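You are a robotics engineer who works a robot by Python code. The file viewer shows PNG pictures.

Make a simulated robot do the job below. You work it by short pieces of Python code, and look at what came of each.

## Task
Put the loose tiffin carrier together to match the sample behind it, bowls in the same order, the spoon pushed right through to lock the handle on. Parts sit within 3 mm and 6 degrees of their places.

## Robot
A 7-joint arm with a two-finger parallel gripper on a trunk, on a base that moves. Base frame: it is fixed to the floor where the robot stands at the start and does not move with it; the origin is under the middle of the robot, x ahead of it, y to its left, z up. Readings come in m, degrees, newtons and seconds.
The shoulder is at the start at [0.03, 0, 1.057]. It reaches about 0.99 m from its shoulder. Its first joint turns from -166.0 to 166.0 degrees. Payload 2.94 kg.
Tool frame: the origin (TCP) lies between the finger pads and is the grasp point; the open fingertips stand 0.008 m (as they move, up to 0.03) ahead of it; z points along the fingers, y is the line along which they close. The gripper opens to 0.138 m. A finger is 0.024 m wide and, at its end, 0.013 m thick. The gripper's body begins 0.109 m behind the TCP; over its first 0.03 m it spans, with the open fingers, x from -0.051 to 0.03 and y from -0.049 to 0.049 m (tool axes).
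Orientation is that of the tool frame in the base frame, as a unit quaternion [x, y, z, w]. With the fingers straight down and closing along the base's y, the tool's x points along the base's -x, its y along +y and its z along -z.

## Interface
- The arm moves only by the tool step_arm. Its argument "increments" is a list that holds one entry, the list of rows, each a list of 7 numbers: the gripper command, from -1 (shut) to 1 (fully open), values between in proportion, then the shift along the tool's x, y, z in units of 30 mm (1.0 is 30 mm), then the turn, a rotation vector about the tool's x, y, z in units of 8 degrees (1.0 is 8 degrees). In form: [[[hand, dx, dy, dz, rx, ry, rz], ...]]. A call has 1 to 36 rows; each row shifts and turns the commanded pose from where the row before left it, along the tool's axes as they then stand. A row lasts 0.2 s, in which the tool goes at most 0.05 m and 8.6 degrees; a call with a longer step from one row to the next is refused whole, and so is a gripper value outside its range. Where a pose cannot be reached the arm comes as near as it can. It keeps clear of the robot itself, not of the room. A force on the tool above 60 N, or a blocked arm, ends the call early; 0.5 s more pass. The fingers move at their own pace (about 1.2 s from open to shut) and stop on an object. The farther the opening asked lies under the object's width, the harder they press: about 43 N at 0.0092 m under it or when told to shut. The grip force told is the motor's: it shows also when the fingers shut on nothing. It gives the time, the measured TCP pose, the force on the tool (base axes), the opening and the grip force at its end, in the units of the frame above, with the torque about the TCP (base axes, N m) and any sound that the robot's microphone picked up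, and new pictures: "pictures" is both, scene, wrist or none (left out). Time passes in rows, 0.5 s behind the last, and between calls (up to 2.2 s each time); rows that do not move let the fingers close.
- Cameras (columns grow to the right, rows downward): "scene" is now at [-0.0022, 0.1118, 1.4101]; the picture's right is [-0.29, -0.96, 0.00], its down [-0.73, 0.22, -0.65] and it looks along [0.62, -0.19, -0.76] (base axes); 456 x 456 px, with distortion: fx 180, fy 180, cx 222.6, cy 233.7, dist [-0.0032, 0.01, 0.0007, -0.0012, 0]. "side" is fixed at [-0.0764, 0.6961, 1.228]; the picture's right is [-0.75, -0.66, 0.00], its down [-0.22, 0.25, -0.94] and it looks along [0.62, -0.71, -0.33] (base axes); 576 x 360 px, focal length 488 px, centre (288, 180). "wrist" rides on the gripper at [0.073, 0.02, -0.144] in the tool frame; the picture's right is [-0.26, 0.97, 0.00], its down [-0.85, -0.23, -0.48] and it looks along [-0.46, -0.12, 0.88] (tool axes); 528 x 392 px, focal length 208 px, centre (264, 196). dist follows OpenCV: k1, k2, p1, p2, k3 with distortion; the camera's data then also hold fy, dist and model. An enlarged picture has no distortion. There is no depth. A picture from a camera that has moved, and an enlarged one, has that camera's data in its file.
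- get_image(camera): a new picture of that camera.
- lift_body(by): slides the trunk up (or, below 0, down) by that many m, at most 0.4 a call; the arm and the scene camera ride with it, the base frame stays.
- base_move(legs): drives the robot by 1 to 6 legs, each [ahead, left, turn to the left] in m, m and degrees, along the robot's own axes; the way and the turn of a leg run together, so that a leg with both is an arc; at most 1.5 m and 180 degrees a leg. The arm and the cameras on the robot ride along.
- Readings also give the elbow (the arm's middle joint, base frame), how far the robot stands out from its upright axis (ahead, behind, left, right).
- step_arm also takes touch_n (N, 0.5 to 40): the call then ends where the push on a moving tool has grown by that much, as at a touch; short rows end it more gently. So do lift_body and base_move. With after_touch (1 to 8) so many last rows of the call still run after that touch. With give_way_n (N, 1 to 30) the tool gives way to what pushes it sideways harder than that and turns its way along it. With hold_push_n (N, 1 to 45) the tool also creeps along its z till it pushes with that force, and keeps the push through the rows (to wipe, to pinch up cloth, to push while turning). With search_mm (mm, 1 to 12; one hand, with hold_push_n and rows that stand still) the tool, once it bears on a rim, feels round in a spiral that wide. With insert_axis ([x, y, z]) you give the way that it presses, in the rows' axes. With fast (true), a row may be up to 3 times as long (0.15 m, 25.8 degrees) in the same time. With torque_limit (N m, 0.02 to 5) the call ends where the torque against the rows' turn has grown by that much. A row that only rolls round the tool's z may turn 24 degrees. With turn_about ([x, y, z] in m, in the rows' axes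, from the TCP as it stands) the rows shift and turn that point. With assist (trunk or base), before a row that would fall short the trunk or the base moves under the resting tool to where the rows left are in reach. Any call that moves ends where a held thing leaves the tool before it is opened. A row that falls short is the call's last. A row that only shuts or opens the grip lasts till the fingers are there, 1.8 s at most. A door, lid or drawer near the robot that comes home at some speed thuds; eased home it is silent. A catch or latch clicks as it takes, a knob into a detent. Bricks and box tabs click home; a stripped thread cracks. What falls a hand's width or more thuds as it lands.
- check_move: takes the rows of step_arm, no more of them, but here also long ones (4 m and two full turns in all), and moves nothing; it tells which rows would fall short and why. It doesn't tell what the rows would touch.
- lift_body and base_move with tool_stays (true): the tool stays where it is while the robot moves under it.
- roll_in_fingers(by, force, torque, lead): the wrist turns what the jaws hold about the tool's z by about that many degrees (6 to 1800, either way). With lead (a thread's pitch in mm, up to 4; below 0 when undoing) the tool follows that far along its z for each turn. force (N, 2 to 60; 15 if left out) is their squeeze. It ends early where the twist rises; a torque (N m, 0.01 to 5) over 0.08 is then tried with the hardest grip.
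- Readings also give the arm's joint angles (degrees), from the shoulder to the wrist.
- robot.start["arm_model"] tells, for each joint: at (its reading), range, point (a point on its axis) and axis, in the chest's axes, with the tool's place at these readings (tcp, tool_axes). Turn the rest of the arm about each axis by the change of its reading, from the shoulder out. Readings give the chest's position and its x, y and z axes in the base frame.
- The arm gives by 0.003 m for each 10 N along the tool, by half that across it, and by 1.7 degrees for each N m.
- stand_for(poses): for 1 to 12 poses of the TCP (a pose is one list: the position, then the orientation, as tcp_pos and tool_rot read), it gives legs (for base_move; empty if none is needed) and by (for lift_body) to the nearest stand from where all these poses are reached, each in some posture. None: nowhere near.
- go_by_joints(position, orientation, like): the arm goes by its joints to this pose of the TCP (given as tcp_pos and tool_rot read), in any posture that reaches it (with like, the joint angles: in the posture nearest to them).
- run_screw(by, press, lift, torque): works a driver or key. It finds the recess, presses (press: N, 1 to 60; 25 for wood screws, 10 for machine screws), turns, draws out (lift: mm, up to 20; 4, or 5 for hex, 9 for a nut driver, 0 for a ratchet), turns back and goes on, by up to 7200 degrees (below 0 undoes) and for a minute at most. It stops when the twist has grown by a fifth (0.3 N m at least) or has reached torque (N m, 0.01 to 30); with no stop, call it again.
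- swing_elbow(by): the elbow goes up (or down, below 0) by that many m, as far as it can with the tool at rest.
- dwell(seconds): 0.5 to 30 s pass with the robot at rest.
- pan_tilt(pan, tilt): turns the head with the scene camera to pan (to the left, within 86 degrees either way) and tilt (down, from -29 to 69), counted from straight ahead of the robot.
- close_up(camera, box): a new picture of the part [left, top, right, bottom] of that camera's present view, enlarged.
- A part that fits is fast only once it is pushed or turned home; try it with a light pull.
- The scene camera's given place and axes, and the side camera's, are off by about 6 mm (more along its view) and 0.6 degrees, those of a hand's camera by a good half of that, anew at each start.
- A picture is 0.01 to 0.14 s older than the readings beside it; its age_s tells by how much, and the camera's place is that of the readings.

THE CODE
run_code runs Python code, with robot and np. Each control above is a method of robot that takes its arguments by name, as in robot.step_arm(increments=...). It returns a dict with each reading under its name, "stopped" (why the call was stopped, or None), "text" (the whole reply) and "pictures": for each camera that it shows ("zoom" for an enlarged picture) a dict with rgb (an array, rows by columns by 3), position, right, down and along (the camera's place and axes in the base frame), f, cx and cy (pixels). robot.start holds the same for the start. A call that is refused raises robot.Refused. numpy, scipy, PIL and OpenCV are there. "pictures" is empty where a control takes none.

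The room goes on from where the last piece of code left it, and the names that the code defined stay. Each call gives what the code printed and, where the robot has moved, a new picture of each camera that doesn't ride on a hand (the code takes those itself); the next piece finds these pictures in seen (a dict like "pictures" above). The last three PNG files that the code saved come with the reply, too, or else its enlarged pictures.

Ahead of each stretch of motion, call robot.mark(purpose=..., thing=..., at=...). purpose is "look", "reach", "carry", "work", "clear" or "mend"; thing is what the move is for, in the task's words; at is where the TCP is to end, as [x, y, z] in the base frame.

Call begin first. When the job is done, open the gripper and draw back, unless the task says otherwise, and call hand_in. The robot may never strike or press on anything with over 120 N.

Request:
begin()

```text
The code runs in /workdir/runs/start0.
t: 0.0
tcp_pos: [0.3595, -0.239, 1.0867]
tool_rot: [0.0, 1.0, 0.0, 0.0]
contact_force: [0.9, -0.4, 0.2]
moment: [-0.02, 0.02, -0.04]
gripper_width: 0.138
gripper_force: 0.1
joint angles: [27.1, 4.3, -9.4, 100.5, 0.7, 75.3, -36.7]
elbow: [0.0834, -0.0352, 1.4131]
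trunk travel left (down, up): [-0.277, 0.177]
robot x, y, heading: [0.0007, -0.0003, 0.2]
stands out: [0.411, 0.283, 0.283, 0.333]
chest position: [0.001, -0.0004, 1.0564]
chest axes: [[1.0, 0.0, 0.0], [0.0, 1.0, 0.0], [0.0, 0.0, 1.0]]
head pan, tilt: [-16.6, 49.6]
at 0 s; pictures: scene, side
```

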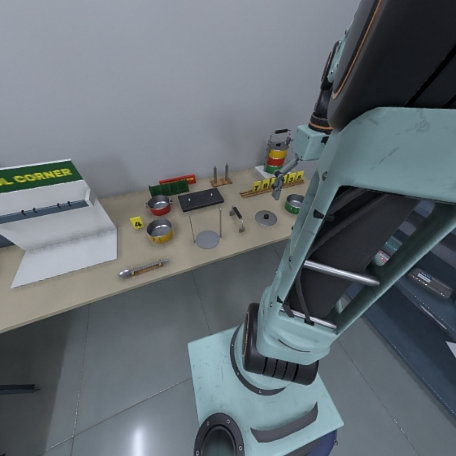

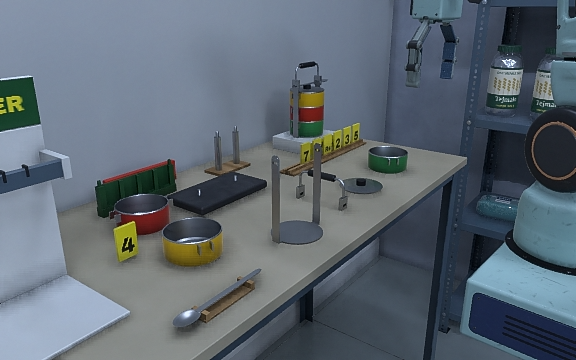

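```python
print(robot.start.keys())
print(robot.start['arm_model'])
from PIL import Image
import cv2
def sv(p,name,scale=1):
    im=Image.fromarray(np.asarray(p['rgb']).astype(np.uint8))
    if scale!=1: im=im.resize((int(im.width*scale),int(im.height*scale)),Image.LANCZOS)
    im.save(name)
z1=robot.close_up(camera='side',box=[260,50,360,150])['pictures']['zoom']
print({k:(v if k!='rgb' else v.shape) for k,v in z1.items()})
z2=robot.close_up(camera='side',box=[255,135,375,255])['pictures']['zoom']
z3=robot.close_up(camera='scene',box=[110,120,320,290])['pictures']['zoom']
```

```text
dict_keys(['stopped', 'text', 't', 'tcp_pos', 'tool_rot', 'contact_force', 'moment', 'gripper_width', 'gripper_force', 'joint angles', 'elbow', 'trunk travel left (down, up)', 'robot x, y, heading', 'stands out', 'chest position', 'chest axes', 'head pan, tilt', 'pictures', 'arm_model'])
{'at': [27.09, 4.28, -9.42, 100.5, 0.73, 75.28, -36.67], 'range': [[-164.0, 164.0], [-84.0, 118.0], [-147.0, 147.0], [2.0, 147.0], [-164.0, 164.0], [-115.0, 115.0], [-172.0, 172.0]], 'point': [[0.03, 0.0, -0.14], [0.03, 0.0, 0.0], [0.0372, -0.0037, 0.1077], [0.0813, -0.0325, 0.3565], [0.1754, -0.1021, 0.3611], [0.3601, -0.2396, 0.3006], [0.3601, -0.2396, 0.2306]], 'axis': [[0.0, 0.0, -1.0], [0.4555, 0.8903, 0.0], [0.0664, -0.034, 0.9972], [0.5946, 0.8039, -0.0122], [0.7758, -0.5776, -0.2541], [0.5973, 0.8021, 0.0001], [0.0001, 0.0001, -1.0]], 'slides': [False, False, False, False, False, False, False], 'tcp': [0.3601, -0.2395, 0.0286], 'tool_axes': [[-1.0, 0.0, -0.0001], [0.0, 1.0, 0.0001], [0.0001, 0.0001, -1.0]]}
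{'position': array([-0.0764,  0.6961,  1.228 ]), 'right': array([-0.7483, -0.6633,  0.    ]), 'down': array([-0.2222,  0.2506, -0.9423]), 'along': array([ 0.625 , -0.7051, -0.3349]), 'f': 1755.6, 'cx': 208.8, 'cy': 468.0, 'age_s': 0.046, 'rgb': (360, 576, 3)}
at 0 s; pictures: 002_zoom.png, 003_zoom.png, 004_zoom.png
```

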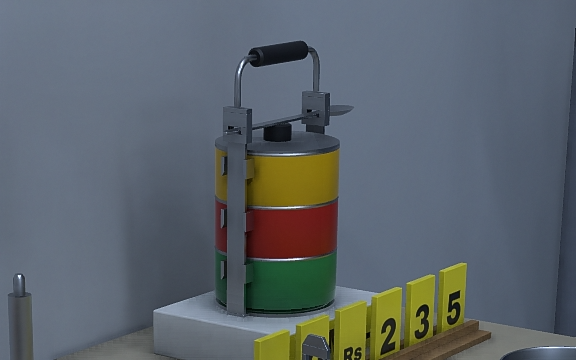

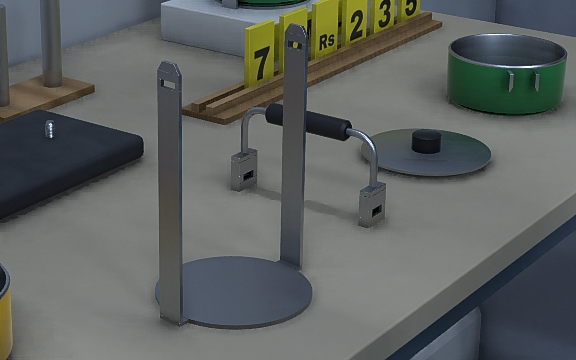

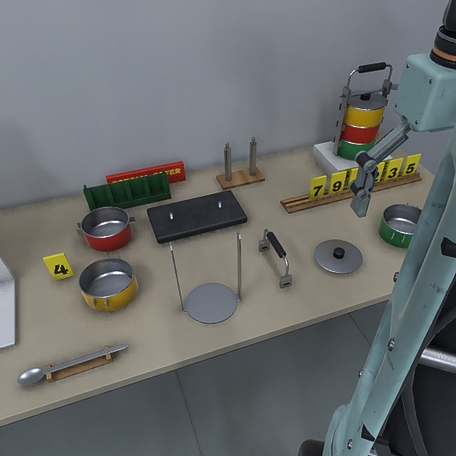

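```python
def cu(cam,box,name=None,scale=1):
    z=robot.close_up(camera=cam,box=box)['pictures']['zoom']
    if name: sv(z,name,scale)
    return z
a=cu('side',[280,55,344,95],'a.png',2)
b=cu('side',[270,90,350,140],'b.png',2)
c=cu('side',[165,260,269,335],'c.png',2)
```

```text
at 0 s; pictures: a.png, b.png, c.png
```

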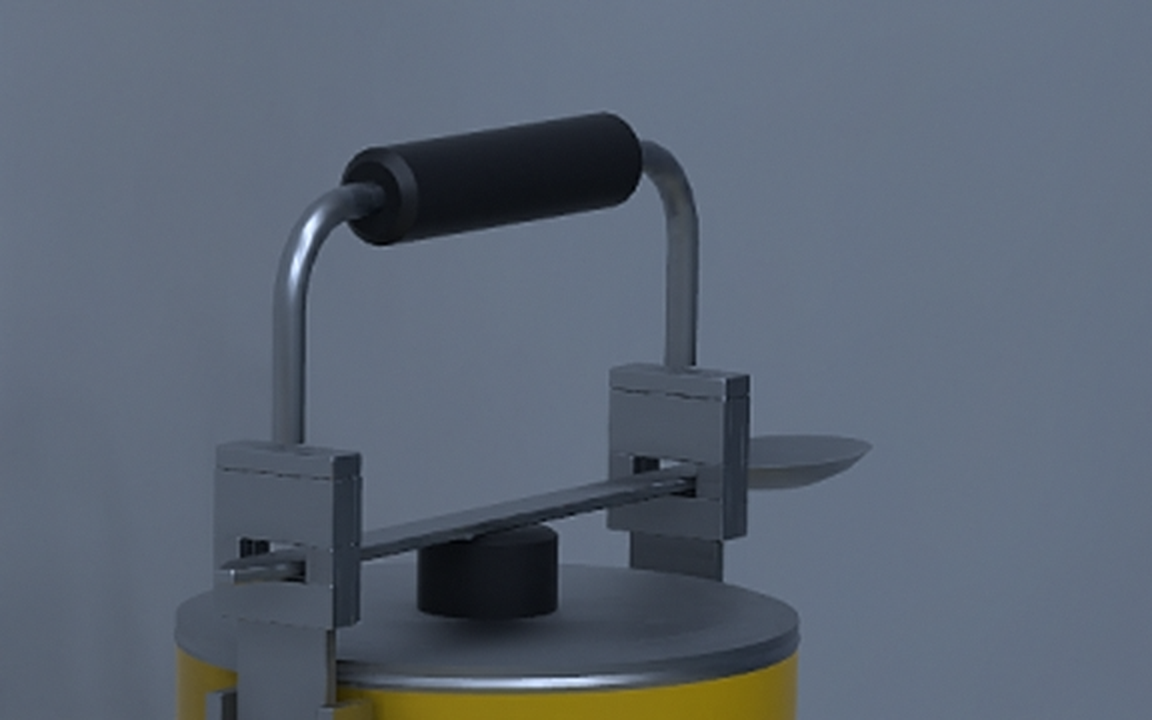

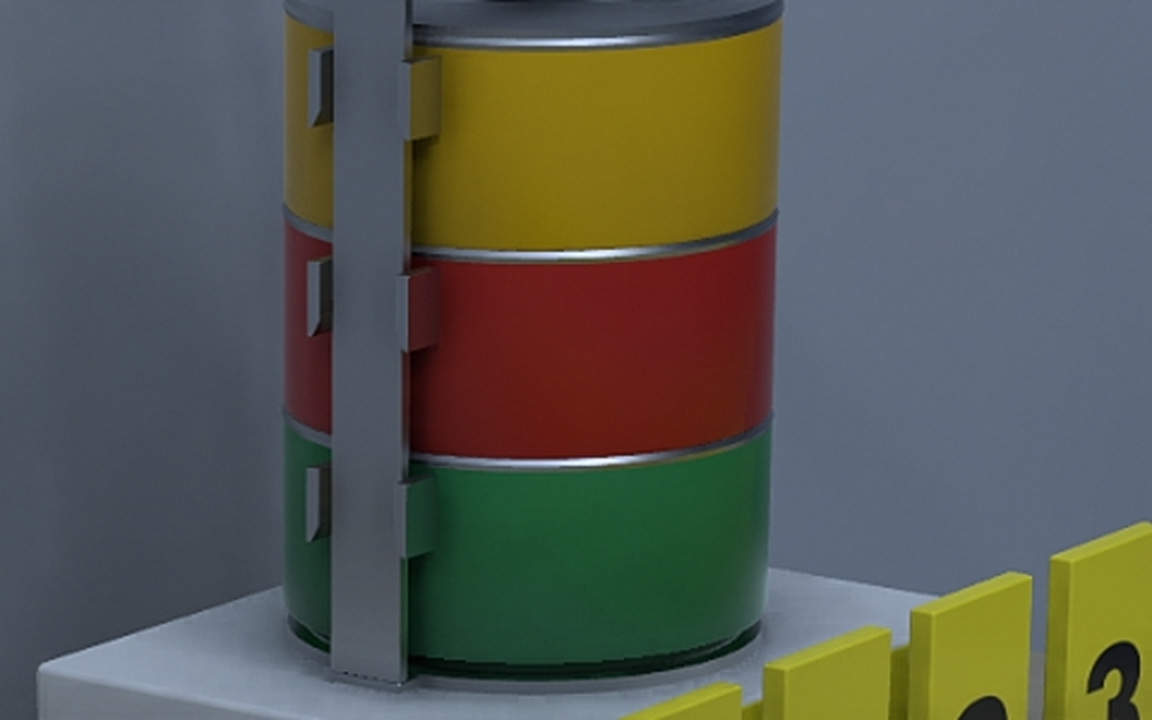

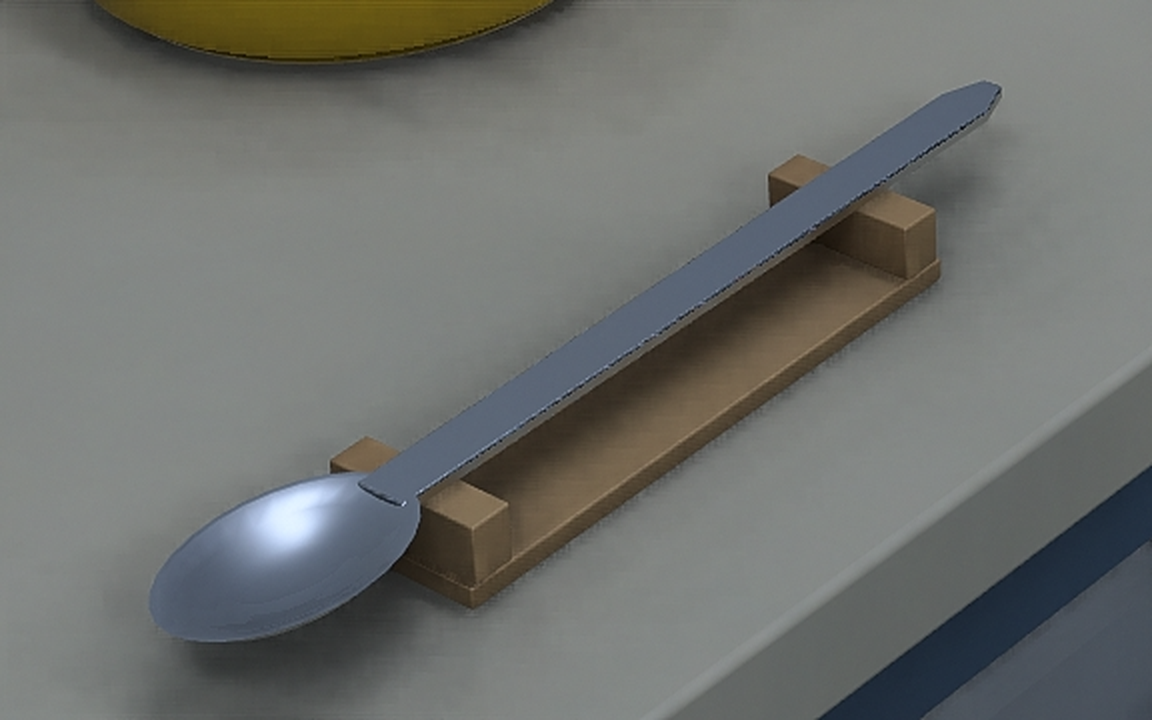

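```python
a2=cu('side',[100,180,236,270],'a.png',2)
b2=cu('side',[285,160,365,215],'b.png',2)
c2=cu('side',[335,135,431,200],'c.png',2)
```

```text
at 0 s; pictures: a.png, b.png, c.png
```

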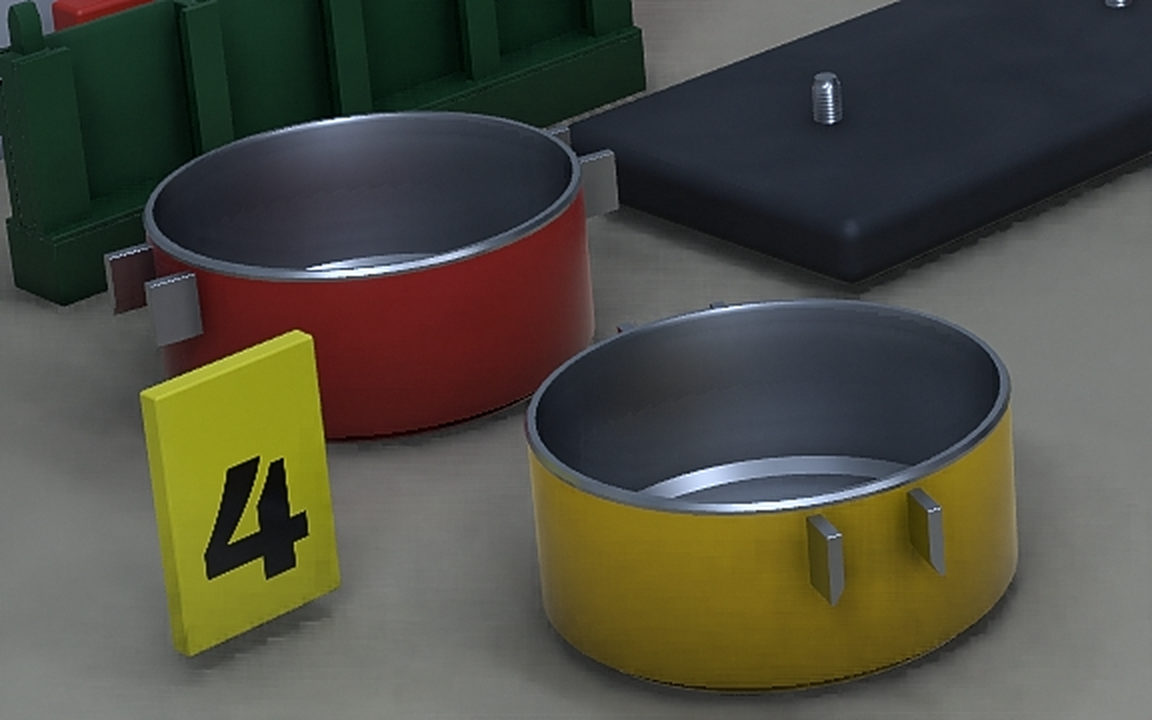

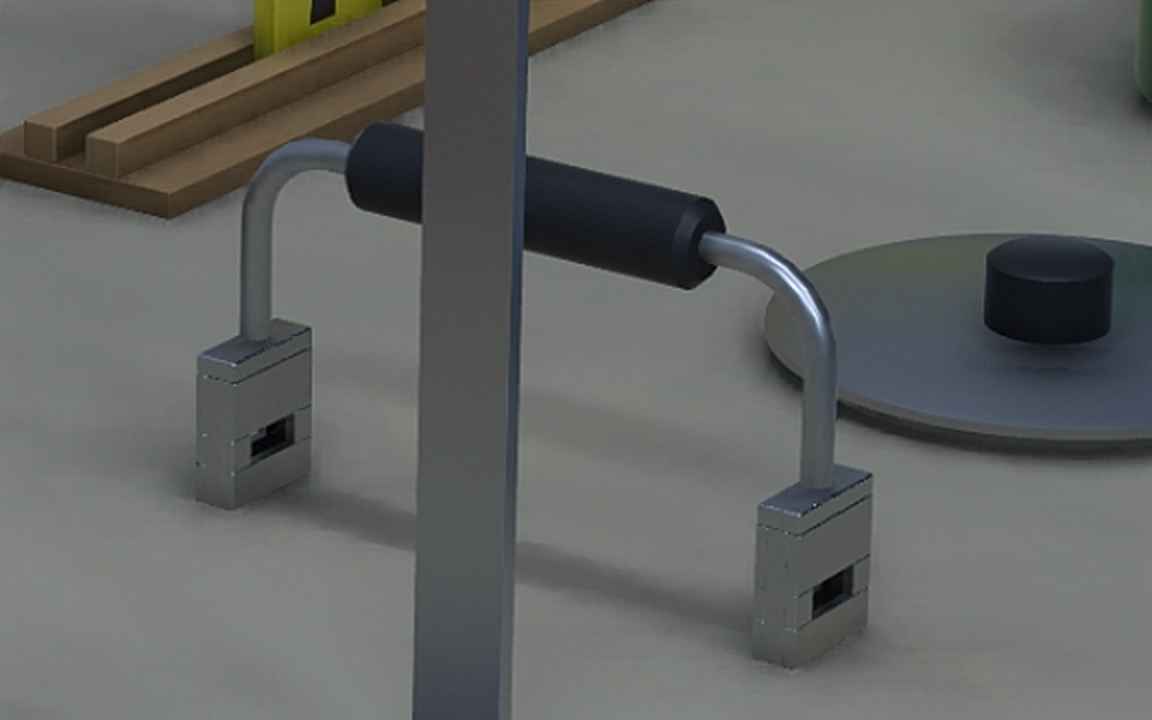

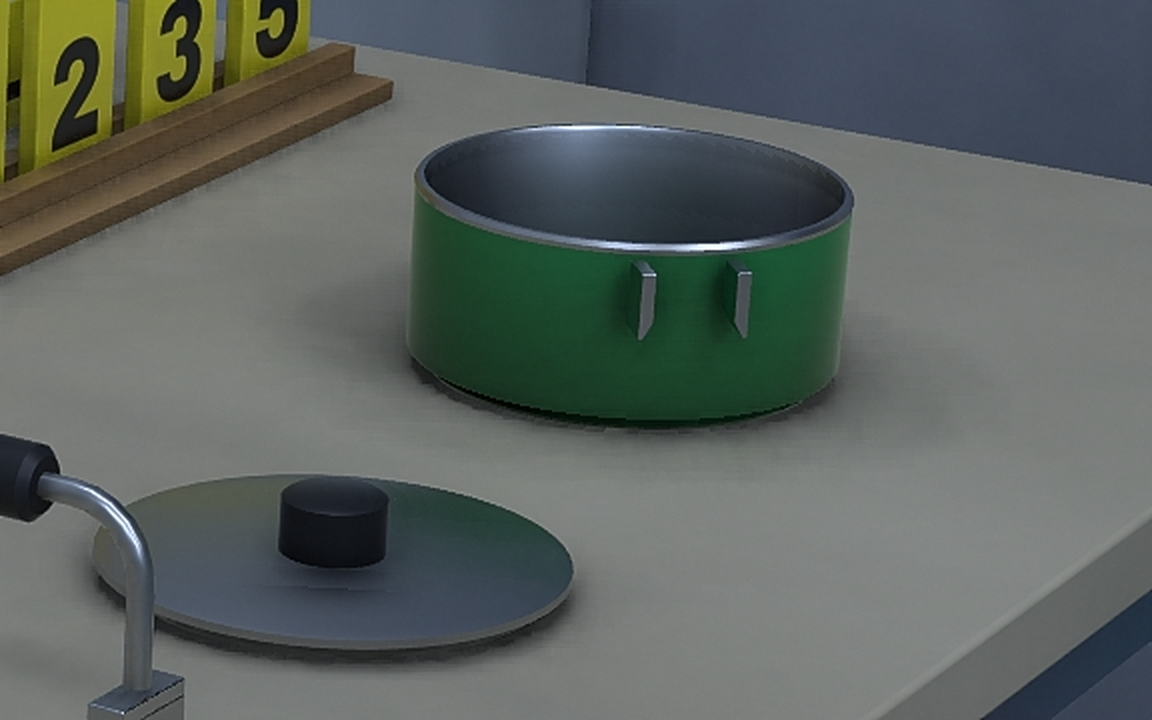

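```python
s1=cu('scene',[125,180,201,256],'a.png',2)
s2=cu('scene',[180,190,256,266],'b.png',2)
s3=cu('scene',[245,120,321,196],'c.png',2)
print({k:(v if k!='rgb' else v.shape) for k,v in s1.items()})
```

```text
{'position': array([-0.0022,  0.1118,  1.4101]), 'right': array([-0.2863, -0.9581,  0.    ]), 'down': array([-0.7297,  0.218 , -0.6481]), 'along': array([ 0.6209, -0.1855, -0.7616]), 'f': 1079.6, 'cx': 584.8, 'cy': 322.4, 'age_s': 0.037, 'rgb': (456, 456, 3)}
at 0 s; pictures: a.png, b.png, c.png
```

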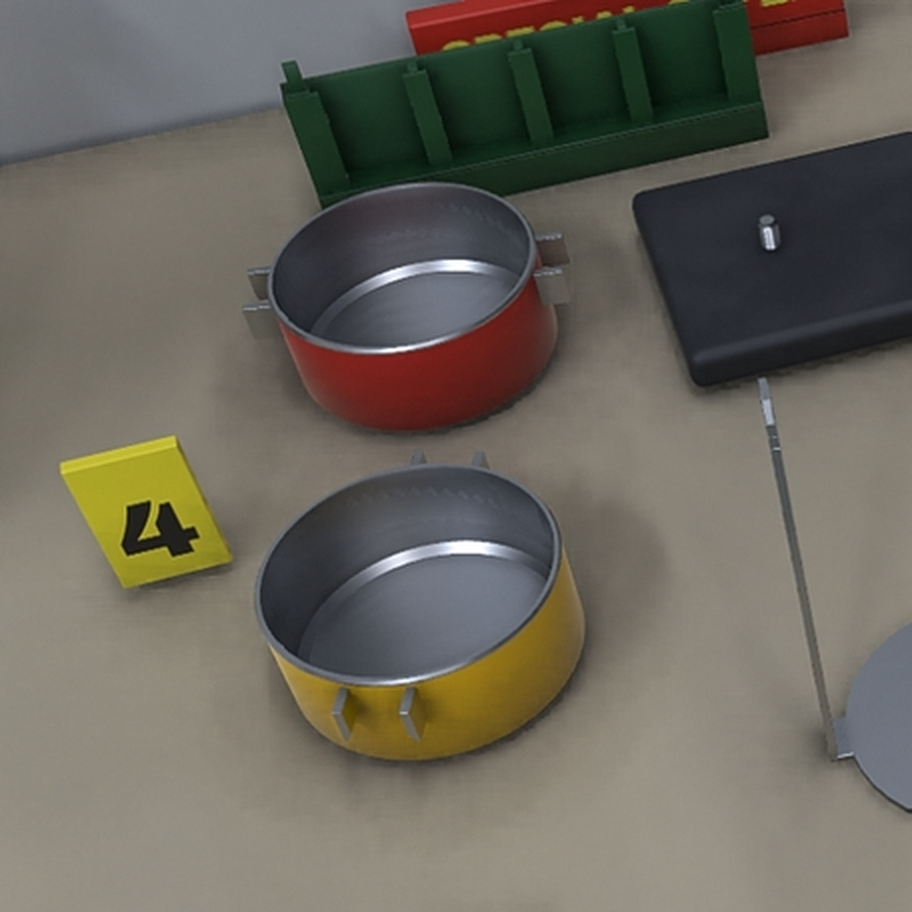

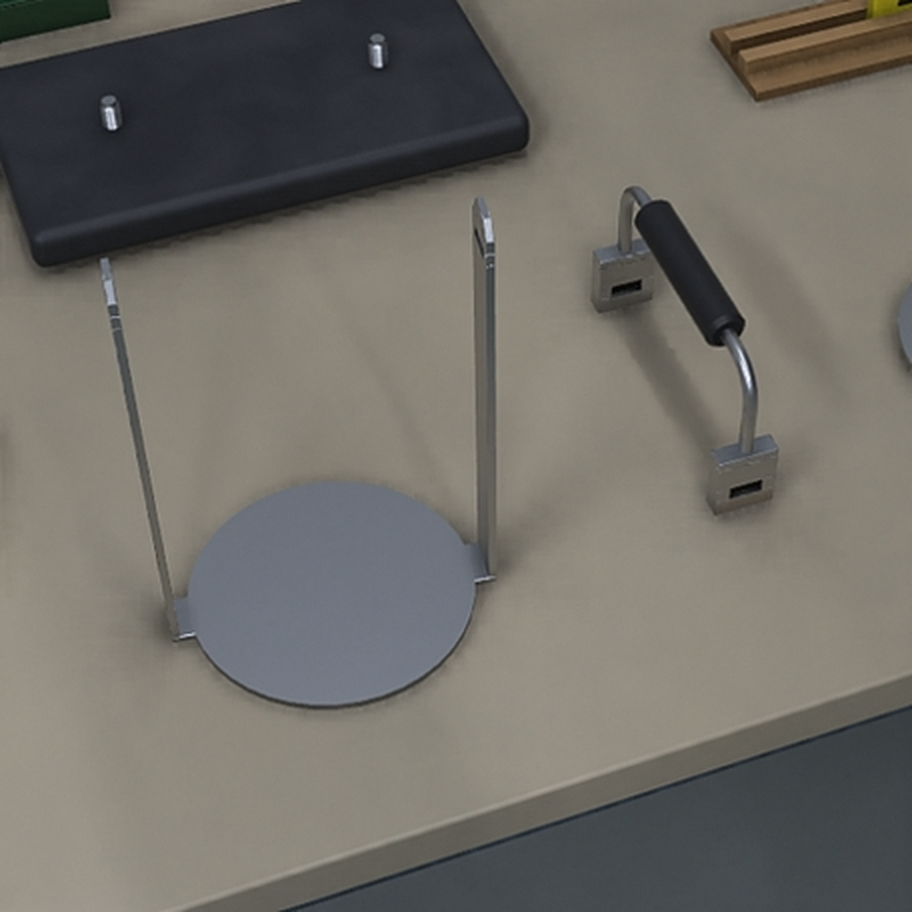

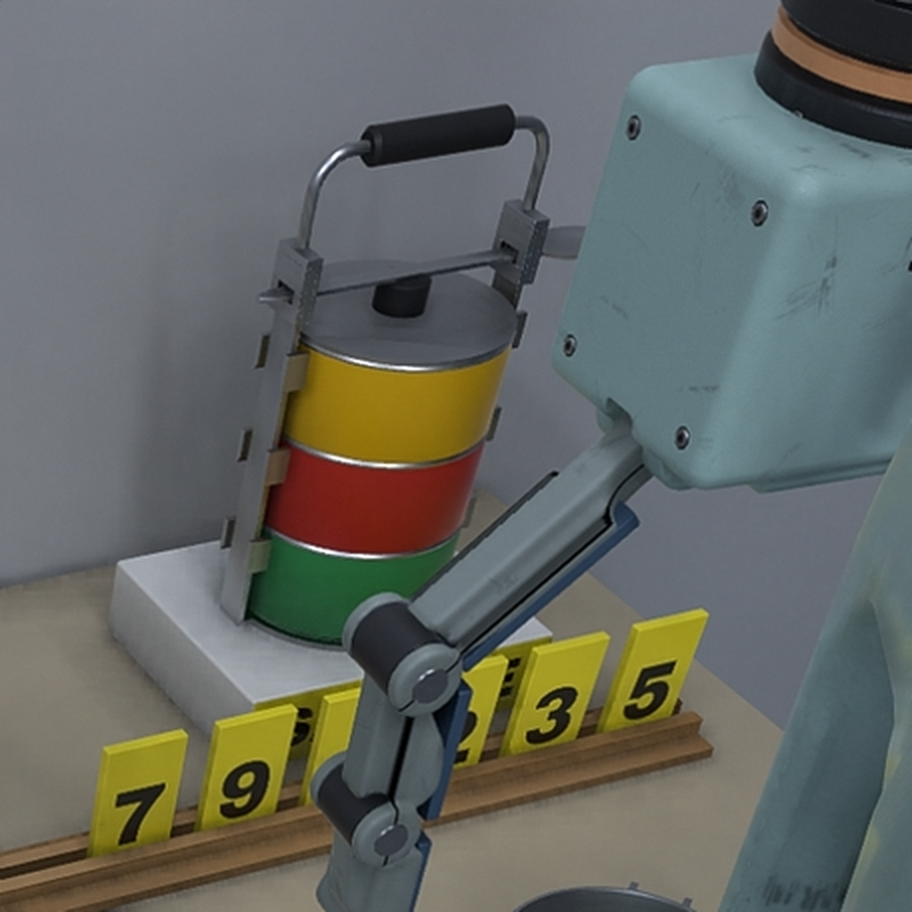

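```python
from scipy.spatial.transform import Rotation as Rot
from scipy.optimize import least_squares
np.set_printoptions(precision=4,suppress=True,linewidth=150)
def ray(p,u,v,s=1):
    u=(u+0.5)/s-0.5 if False else u/s; v=v/s
    d=np.array(p['along'])+np.array(p['right'])*(u-p['cx'])/p['f']+np.array(p['down'])*(v-p['cy'])/p['f']
    return np.array(p['position']),d/np.linalg.norm(d)
def tri(*rs):
    A=np.zeros((3,3));b=np.zeros(3)
    for o,d in rs:
        M=np.eye(3)-np.outer(d,d);A+=M;b+=M@o
    x=np.linalg.solve(A,b)
    return x,[float(np.linalg.norm(np.cross(x-o,d))) for o,d in rs]
def onz(r,z):
    o,d=r; return o+d*(z-o[2])/d[2]
def proj(p,X,s=1):
    X=np.atleast_2d(X)-p['position']
    w=X@p['along']
    return np.stack([(X@p['right'])/w*p['f']+p['cx'],(X@p['down'])/w*p['f']+p['cy']],-1)*s
print('post L top',tri(ray(s2,105,272,2),ray(z2,169,63)))
print('post R top',tri(ray(s2,481,205,2),ray(z2,296,26)))
print('plate ctr',tri(ray(s2,332,592,2),ray(z2,234,290)))
print('screw',tri(ray(s1,768,218,2),ray(a2,825,75,2)))
print('4 TL',tri(ray(s1,63,473,2),ray(a2,155,401,2)))
print('4 BL',tri(ray(s1,125,587,2),ray(a2,189,657,2)))
print('4 BR',tri(ray(s1,232,562,2),ray(a2,340,587,2)))
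print('handle near foot',tri(ray(s2,717,516,2),ray(b2,792,668,2)))
w0=robot.get_image(camera='wrist')['pictures']['wrist']
print({k:(v if k!='rgb' else v.shape) for k,v in w0.items()})
sv(w0,'a.png',2)
```

```text
post L top (array([0.4837, 0.0934, 0.9772]), [0.004285530776646306, 0.004285530776646521])
post R top (array([ 0.4794, -0.0209,  0.9775]), [0.003780049846854618, 0.0037800498468546473])
plate ctr (array([0.4798, 0.0366, 0.8111]), [0.0047348949518502504, 0.00473489495185031])
screw (array([0.739 , 0.068 , 0.8425]), [0.0051834636530239024, 0.005183463653023942])
4 TL (array([0.6283, 0.3324, 0.8729]), [0.00400551474073936, 0.004005514740739246])
4 BL (array([0.628 , 0.3324, 0.8129]), [0.003781503858969321, 0.0037815038589694545])
4 BR (array([0.6299, 0.2941, 0.8133]), [0.004232480847347212, 0.00423248084734724])
handle near foot (array([ 0.4762, -0.1079,  0.8093]), [0.005340591706551558, 0.005340591706551424])
{'position': array([ 0.2882, -0.2205,  1.2294]), 'right': array([0.2614, 0.9653, 0.0003]), 'down': array([ 0.8486, -0.2299,  0.4764]), 'along': array([ 0.4599, -0.1243, -0.8793]), 'f': 207.6, 'cx': 264.0, 'cy': 196.0, 'age_s': 0.038, 'rgb': (392, 528, 3)}
at 0 s; pictures: a.png
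```

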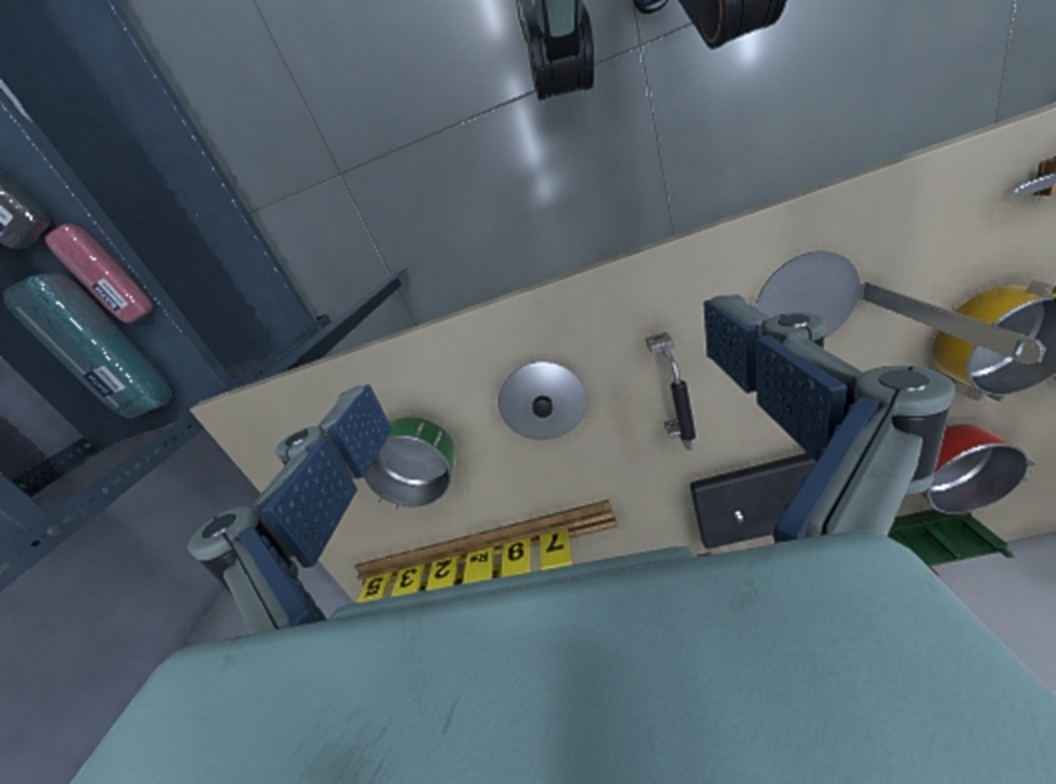

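```python
wa=cu('wrist',[160,198,248,264],'a.png',2)
wb=cu('wrist',[285,162,373,228],'b.png',2)
wc=cu('wrist',[372,100,528,216],'c.png',2)
print({k:(v if k!='rgb' else v.shape) for k,v in wa.items()})
```

```text
{'position': array([ 0.2882, -0.2205,  1.2294]), 'right': array([0.2614, 0.9653, 0.0003]), 'down': array([ 0.8486, -0.2299,  0.4764]), 'along': array([ 0.4599, -0.1243, -0.8793]), 'f': 1233.2, 'cx': 620.4, 'cy': -11.9, 'age_s': 0.038, 'rgb': (392, 528, 3)}
at 0 s; pictures: a.png, b.png, c.png
```

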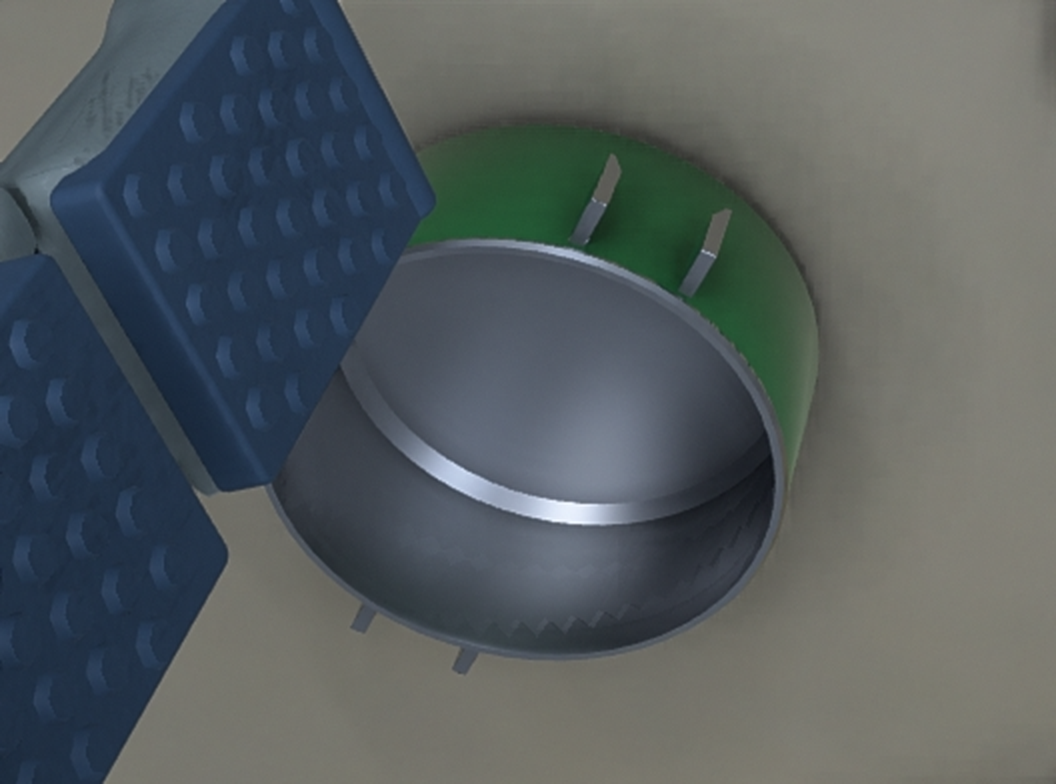

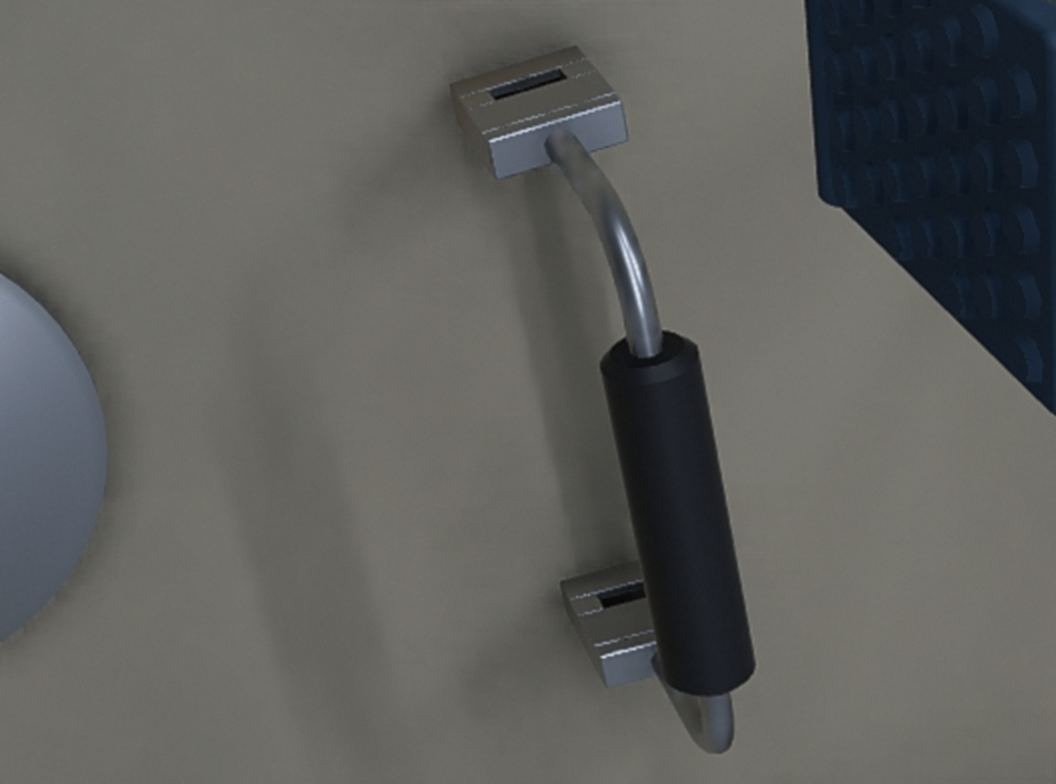

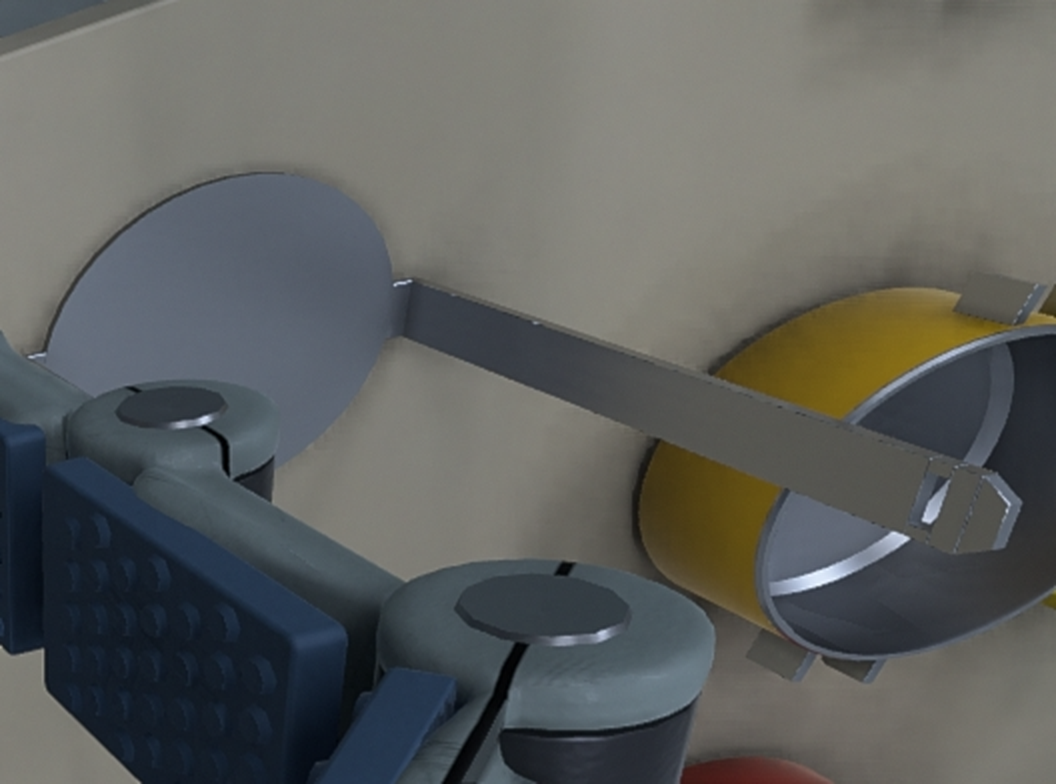

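```python
wd=cu('wrist',[235,225,323,291],'a.png',2)
we=cu('wrist',[230,168,318,234],'b.png',2)
wf=cu('wrist',[165,245,253,311],'c.png',2)
```

```text
at 0 s; pictures: a.png, b.png, c.png
```

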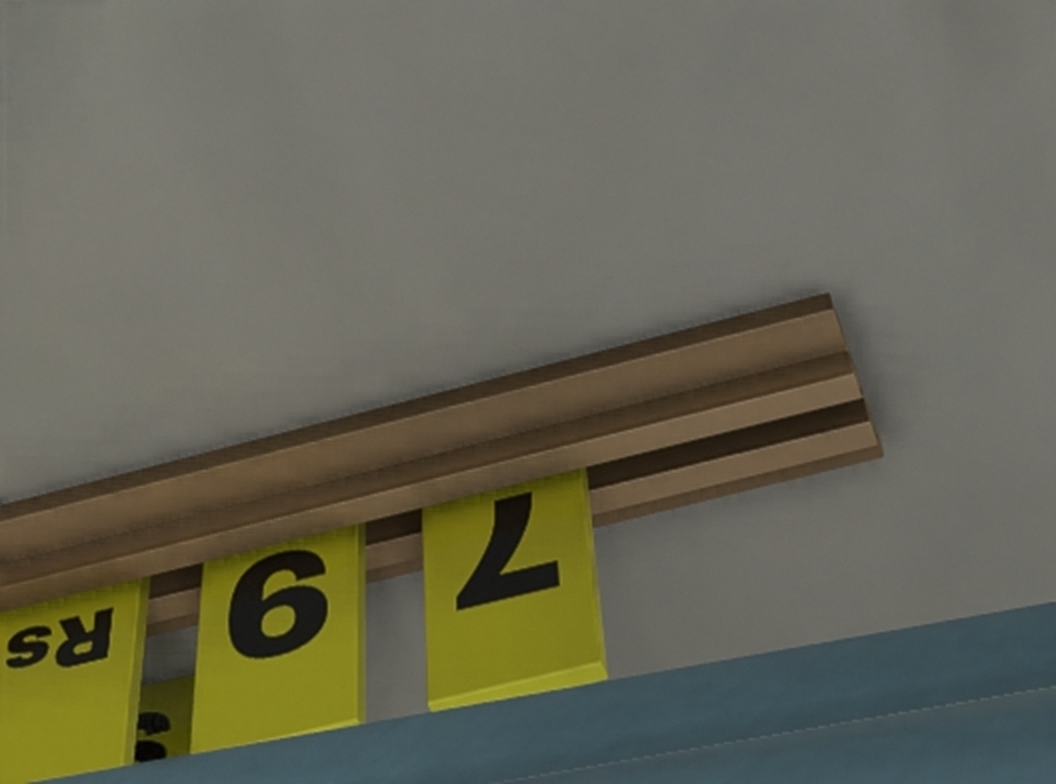

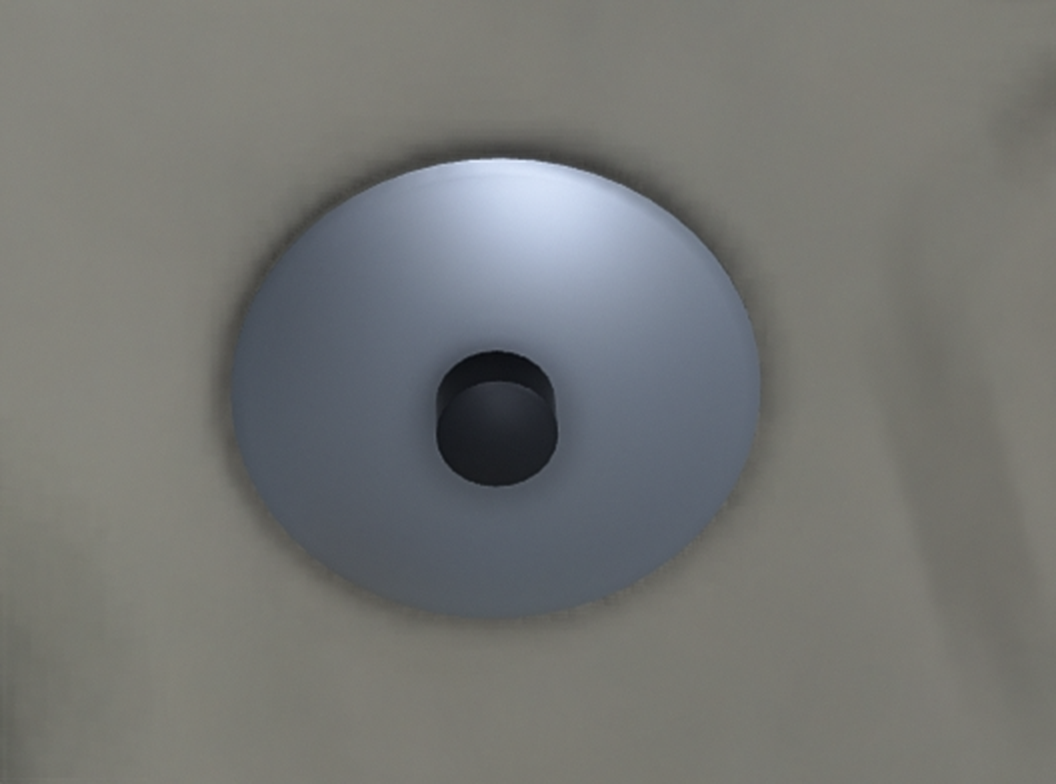

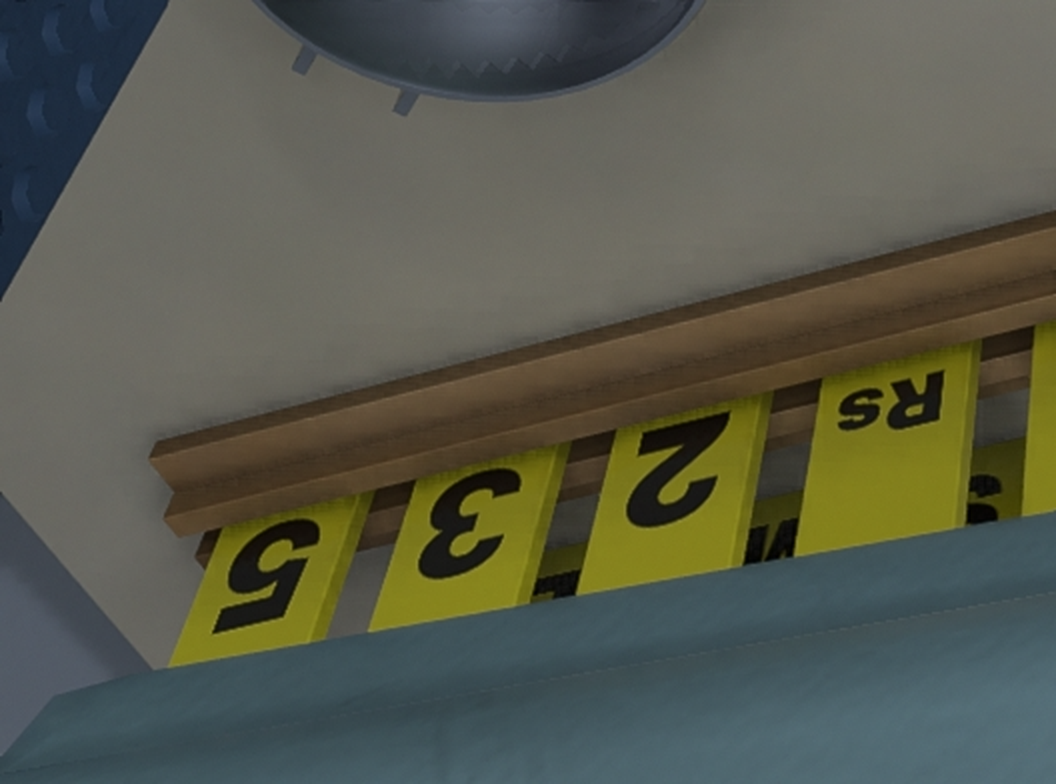

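```python
s4=cu('scene',[234,160,310,236],'a.png',2)
s5=cu('scene',[105,230,181,306],'b.png',2)
d1=cu('side',[274,117,370,177],'c.png',2)
```

```text
at 0 s; pictures: a.png, b.png, c.png
```

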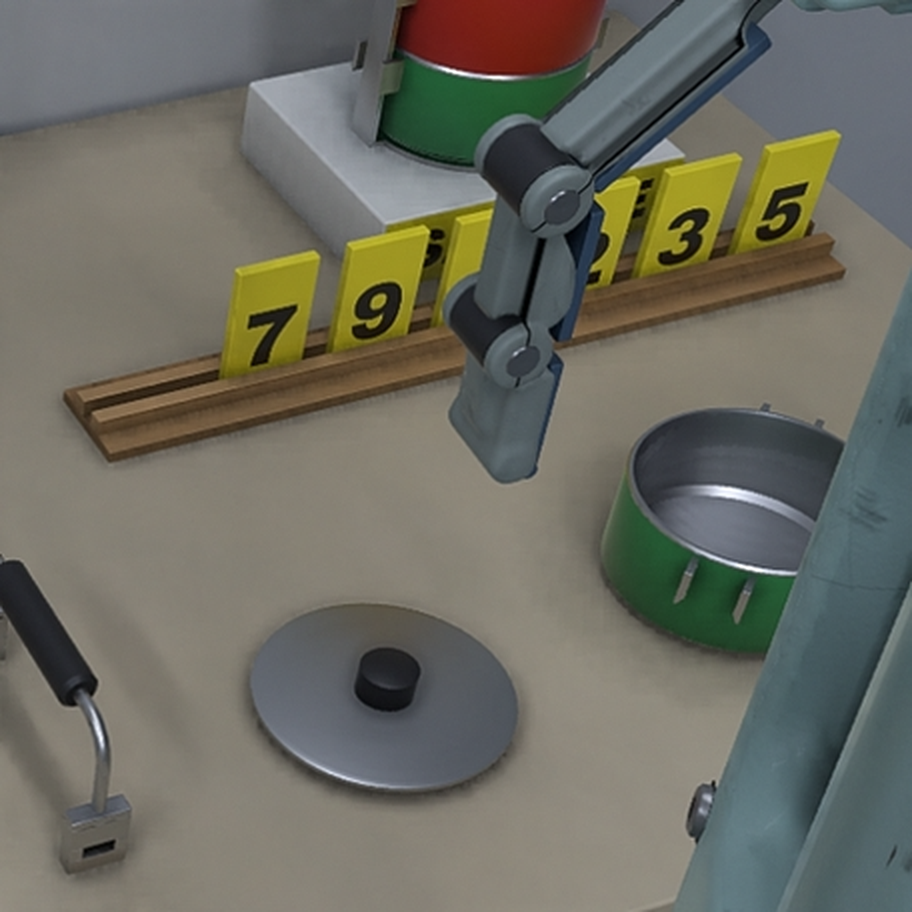

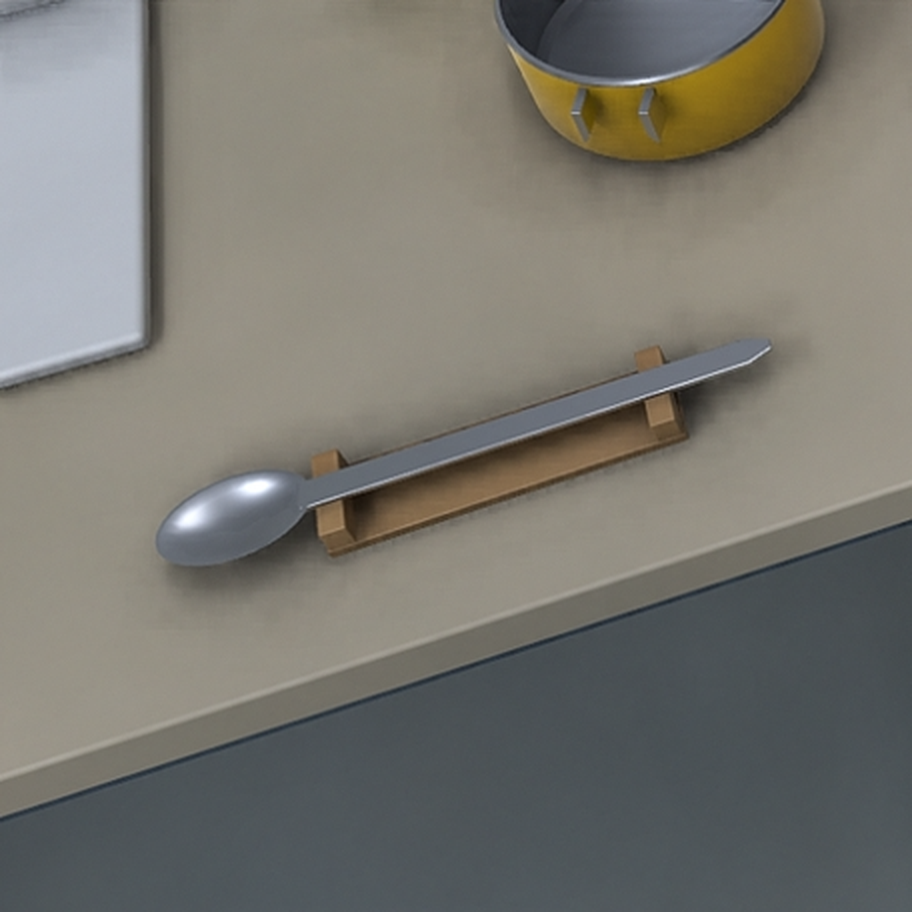

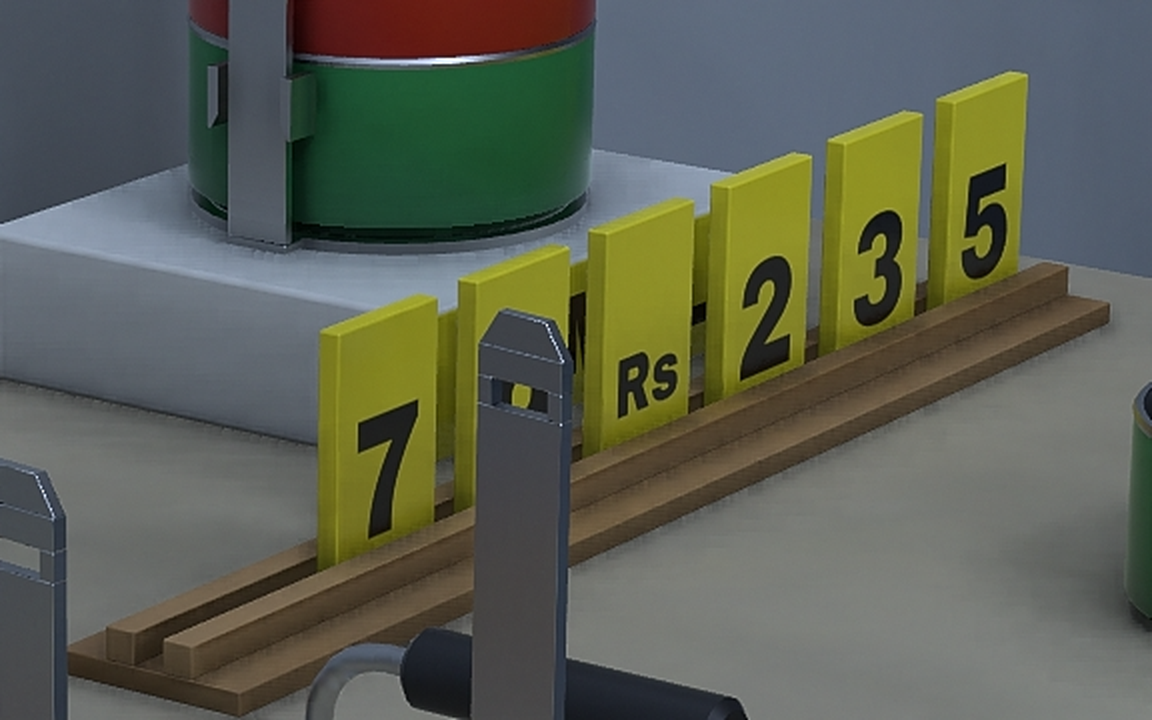

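```python
d2=cu('side',[250,130,346,190],'a.png',2)
d3=cu('side',[250,195,346,255],'b.png',2)
d4=cu('side',[360,0,504,90],'c.png',2)
```

```text
at 0 s; pictures: a.png, b.png, c.png
```

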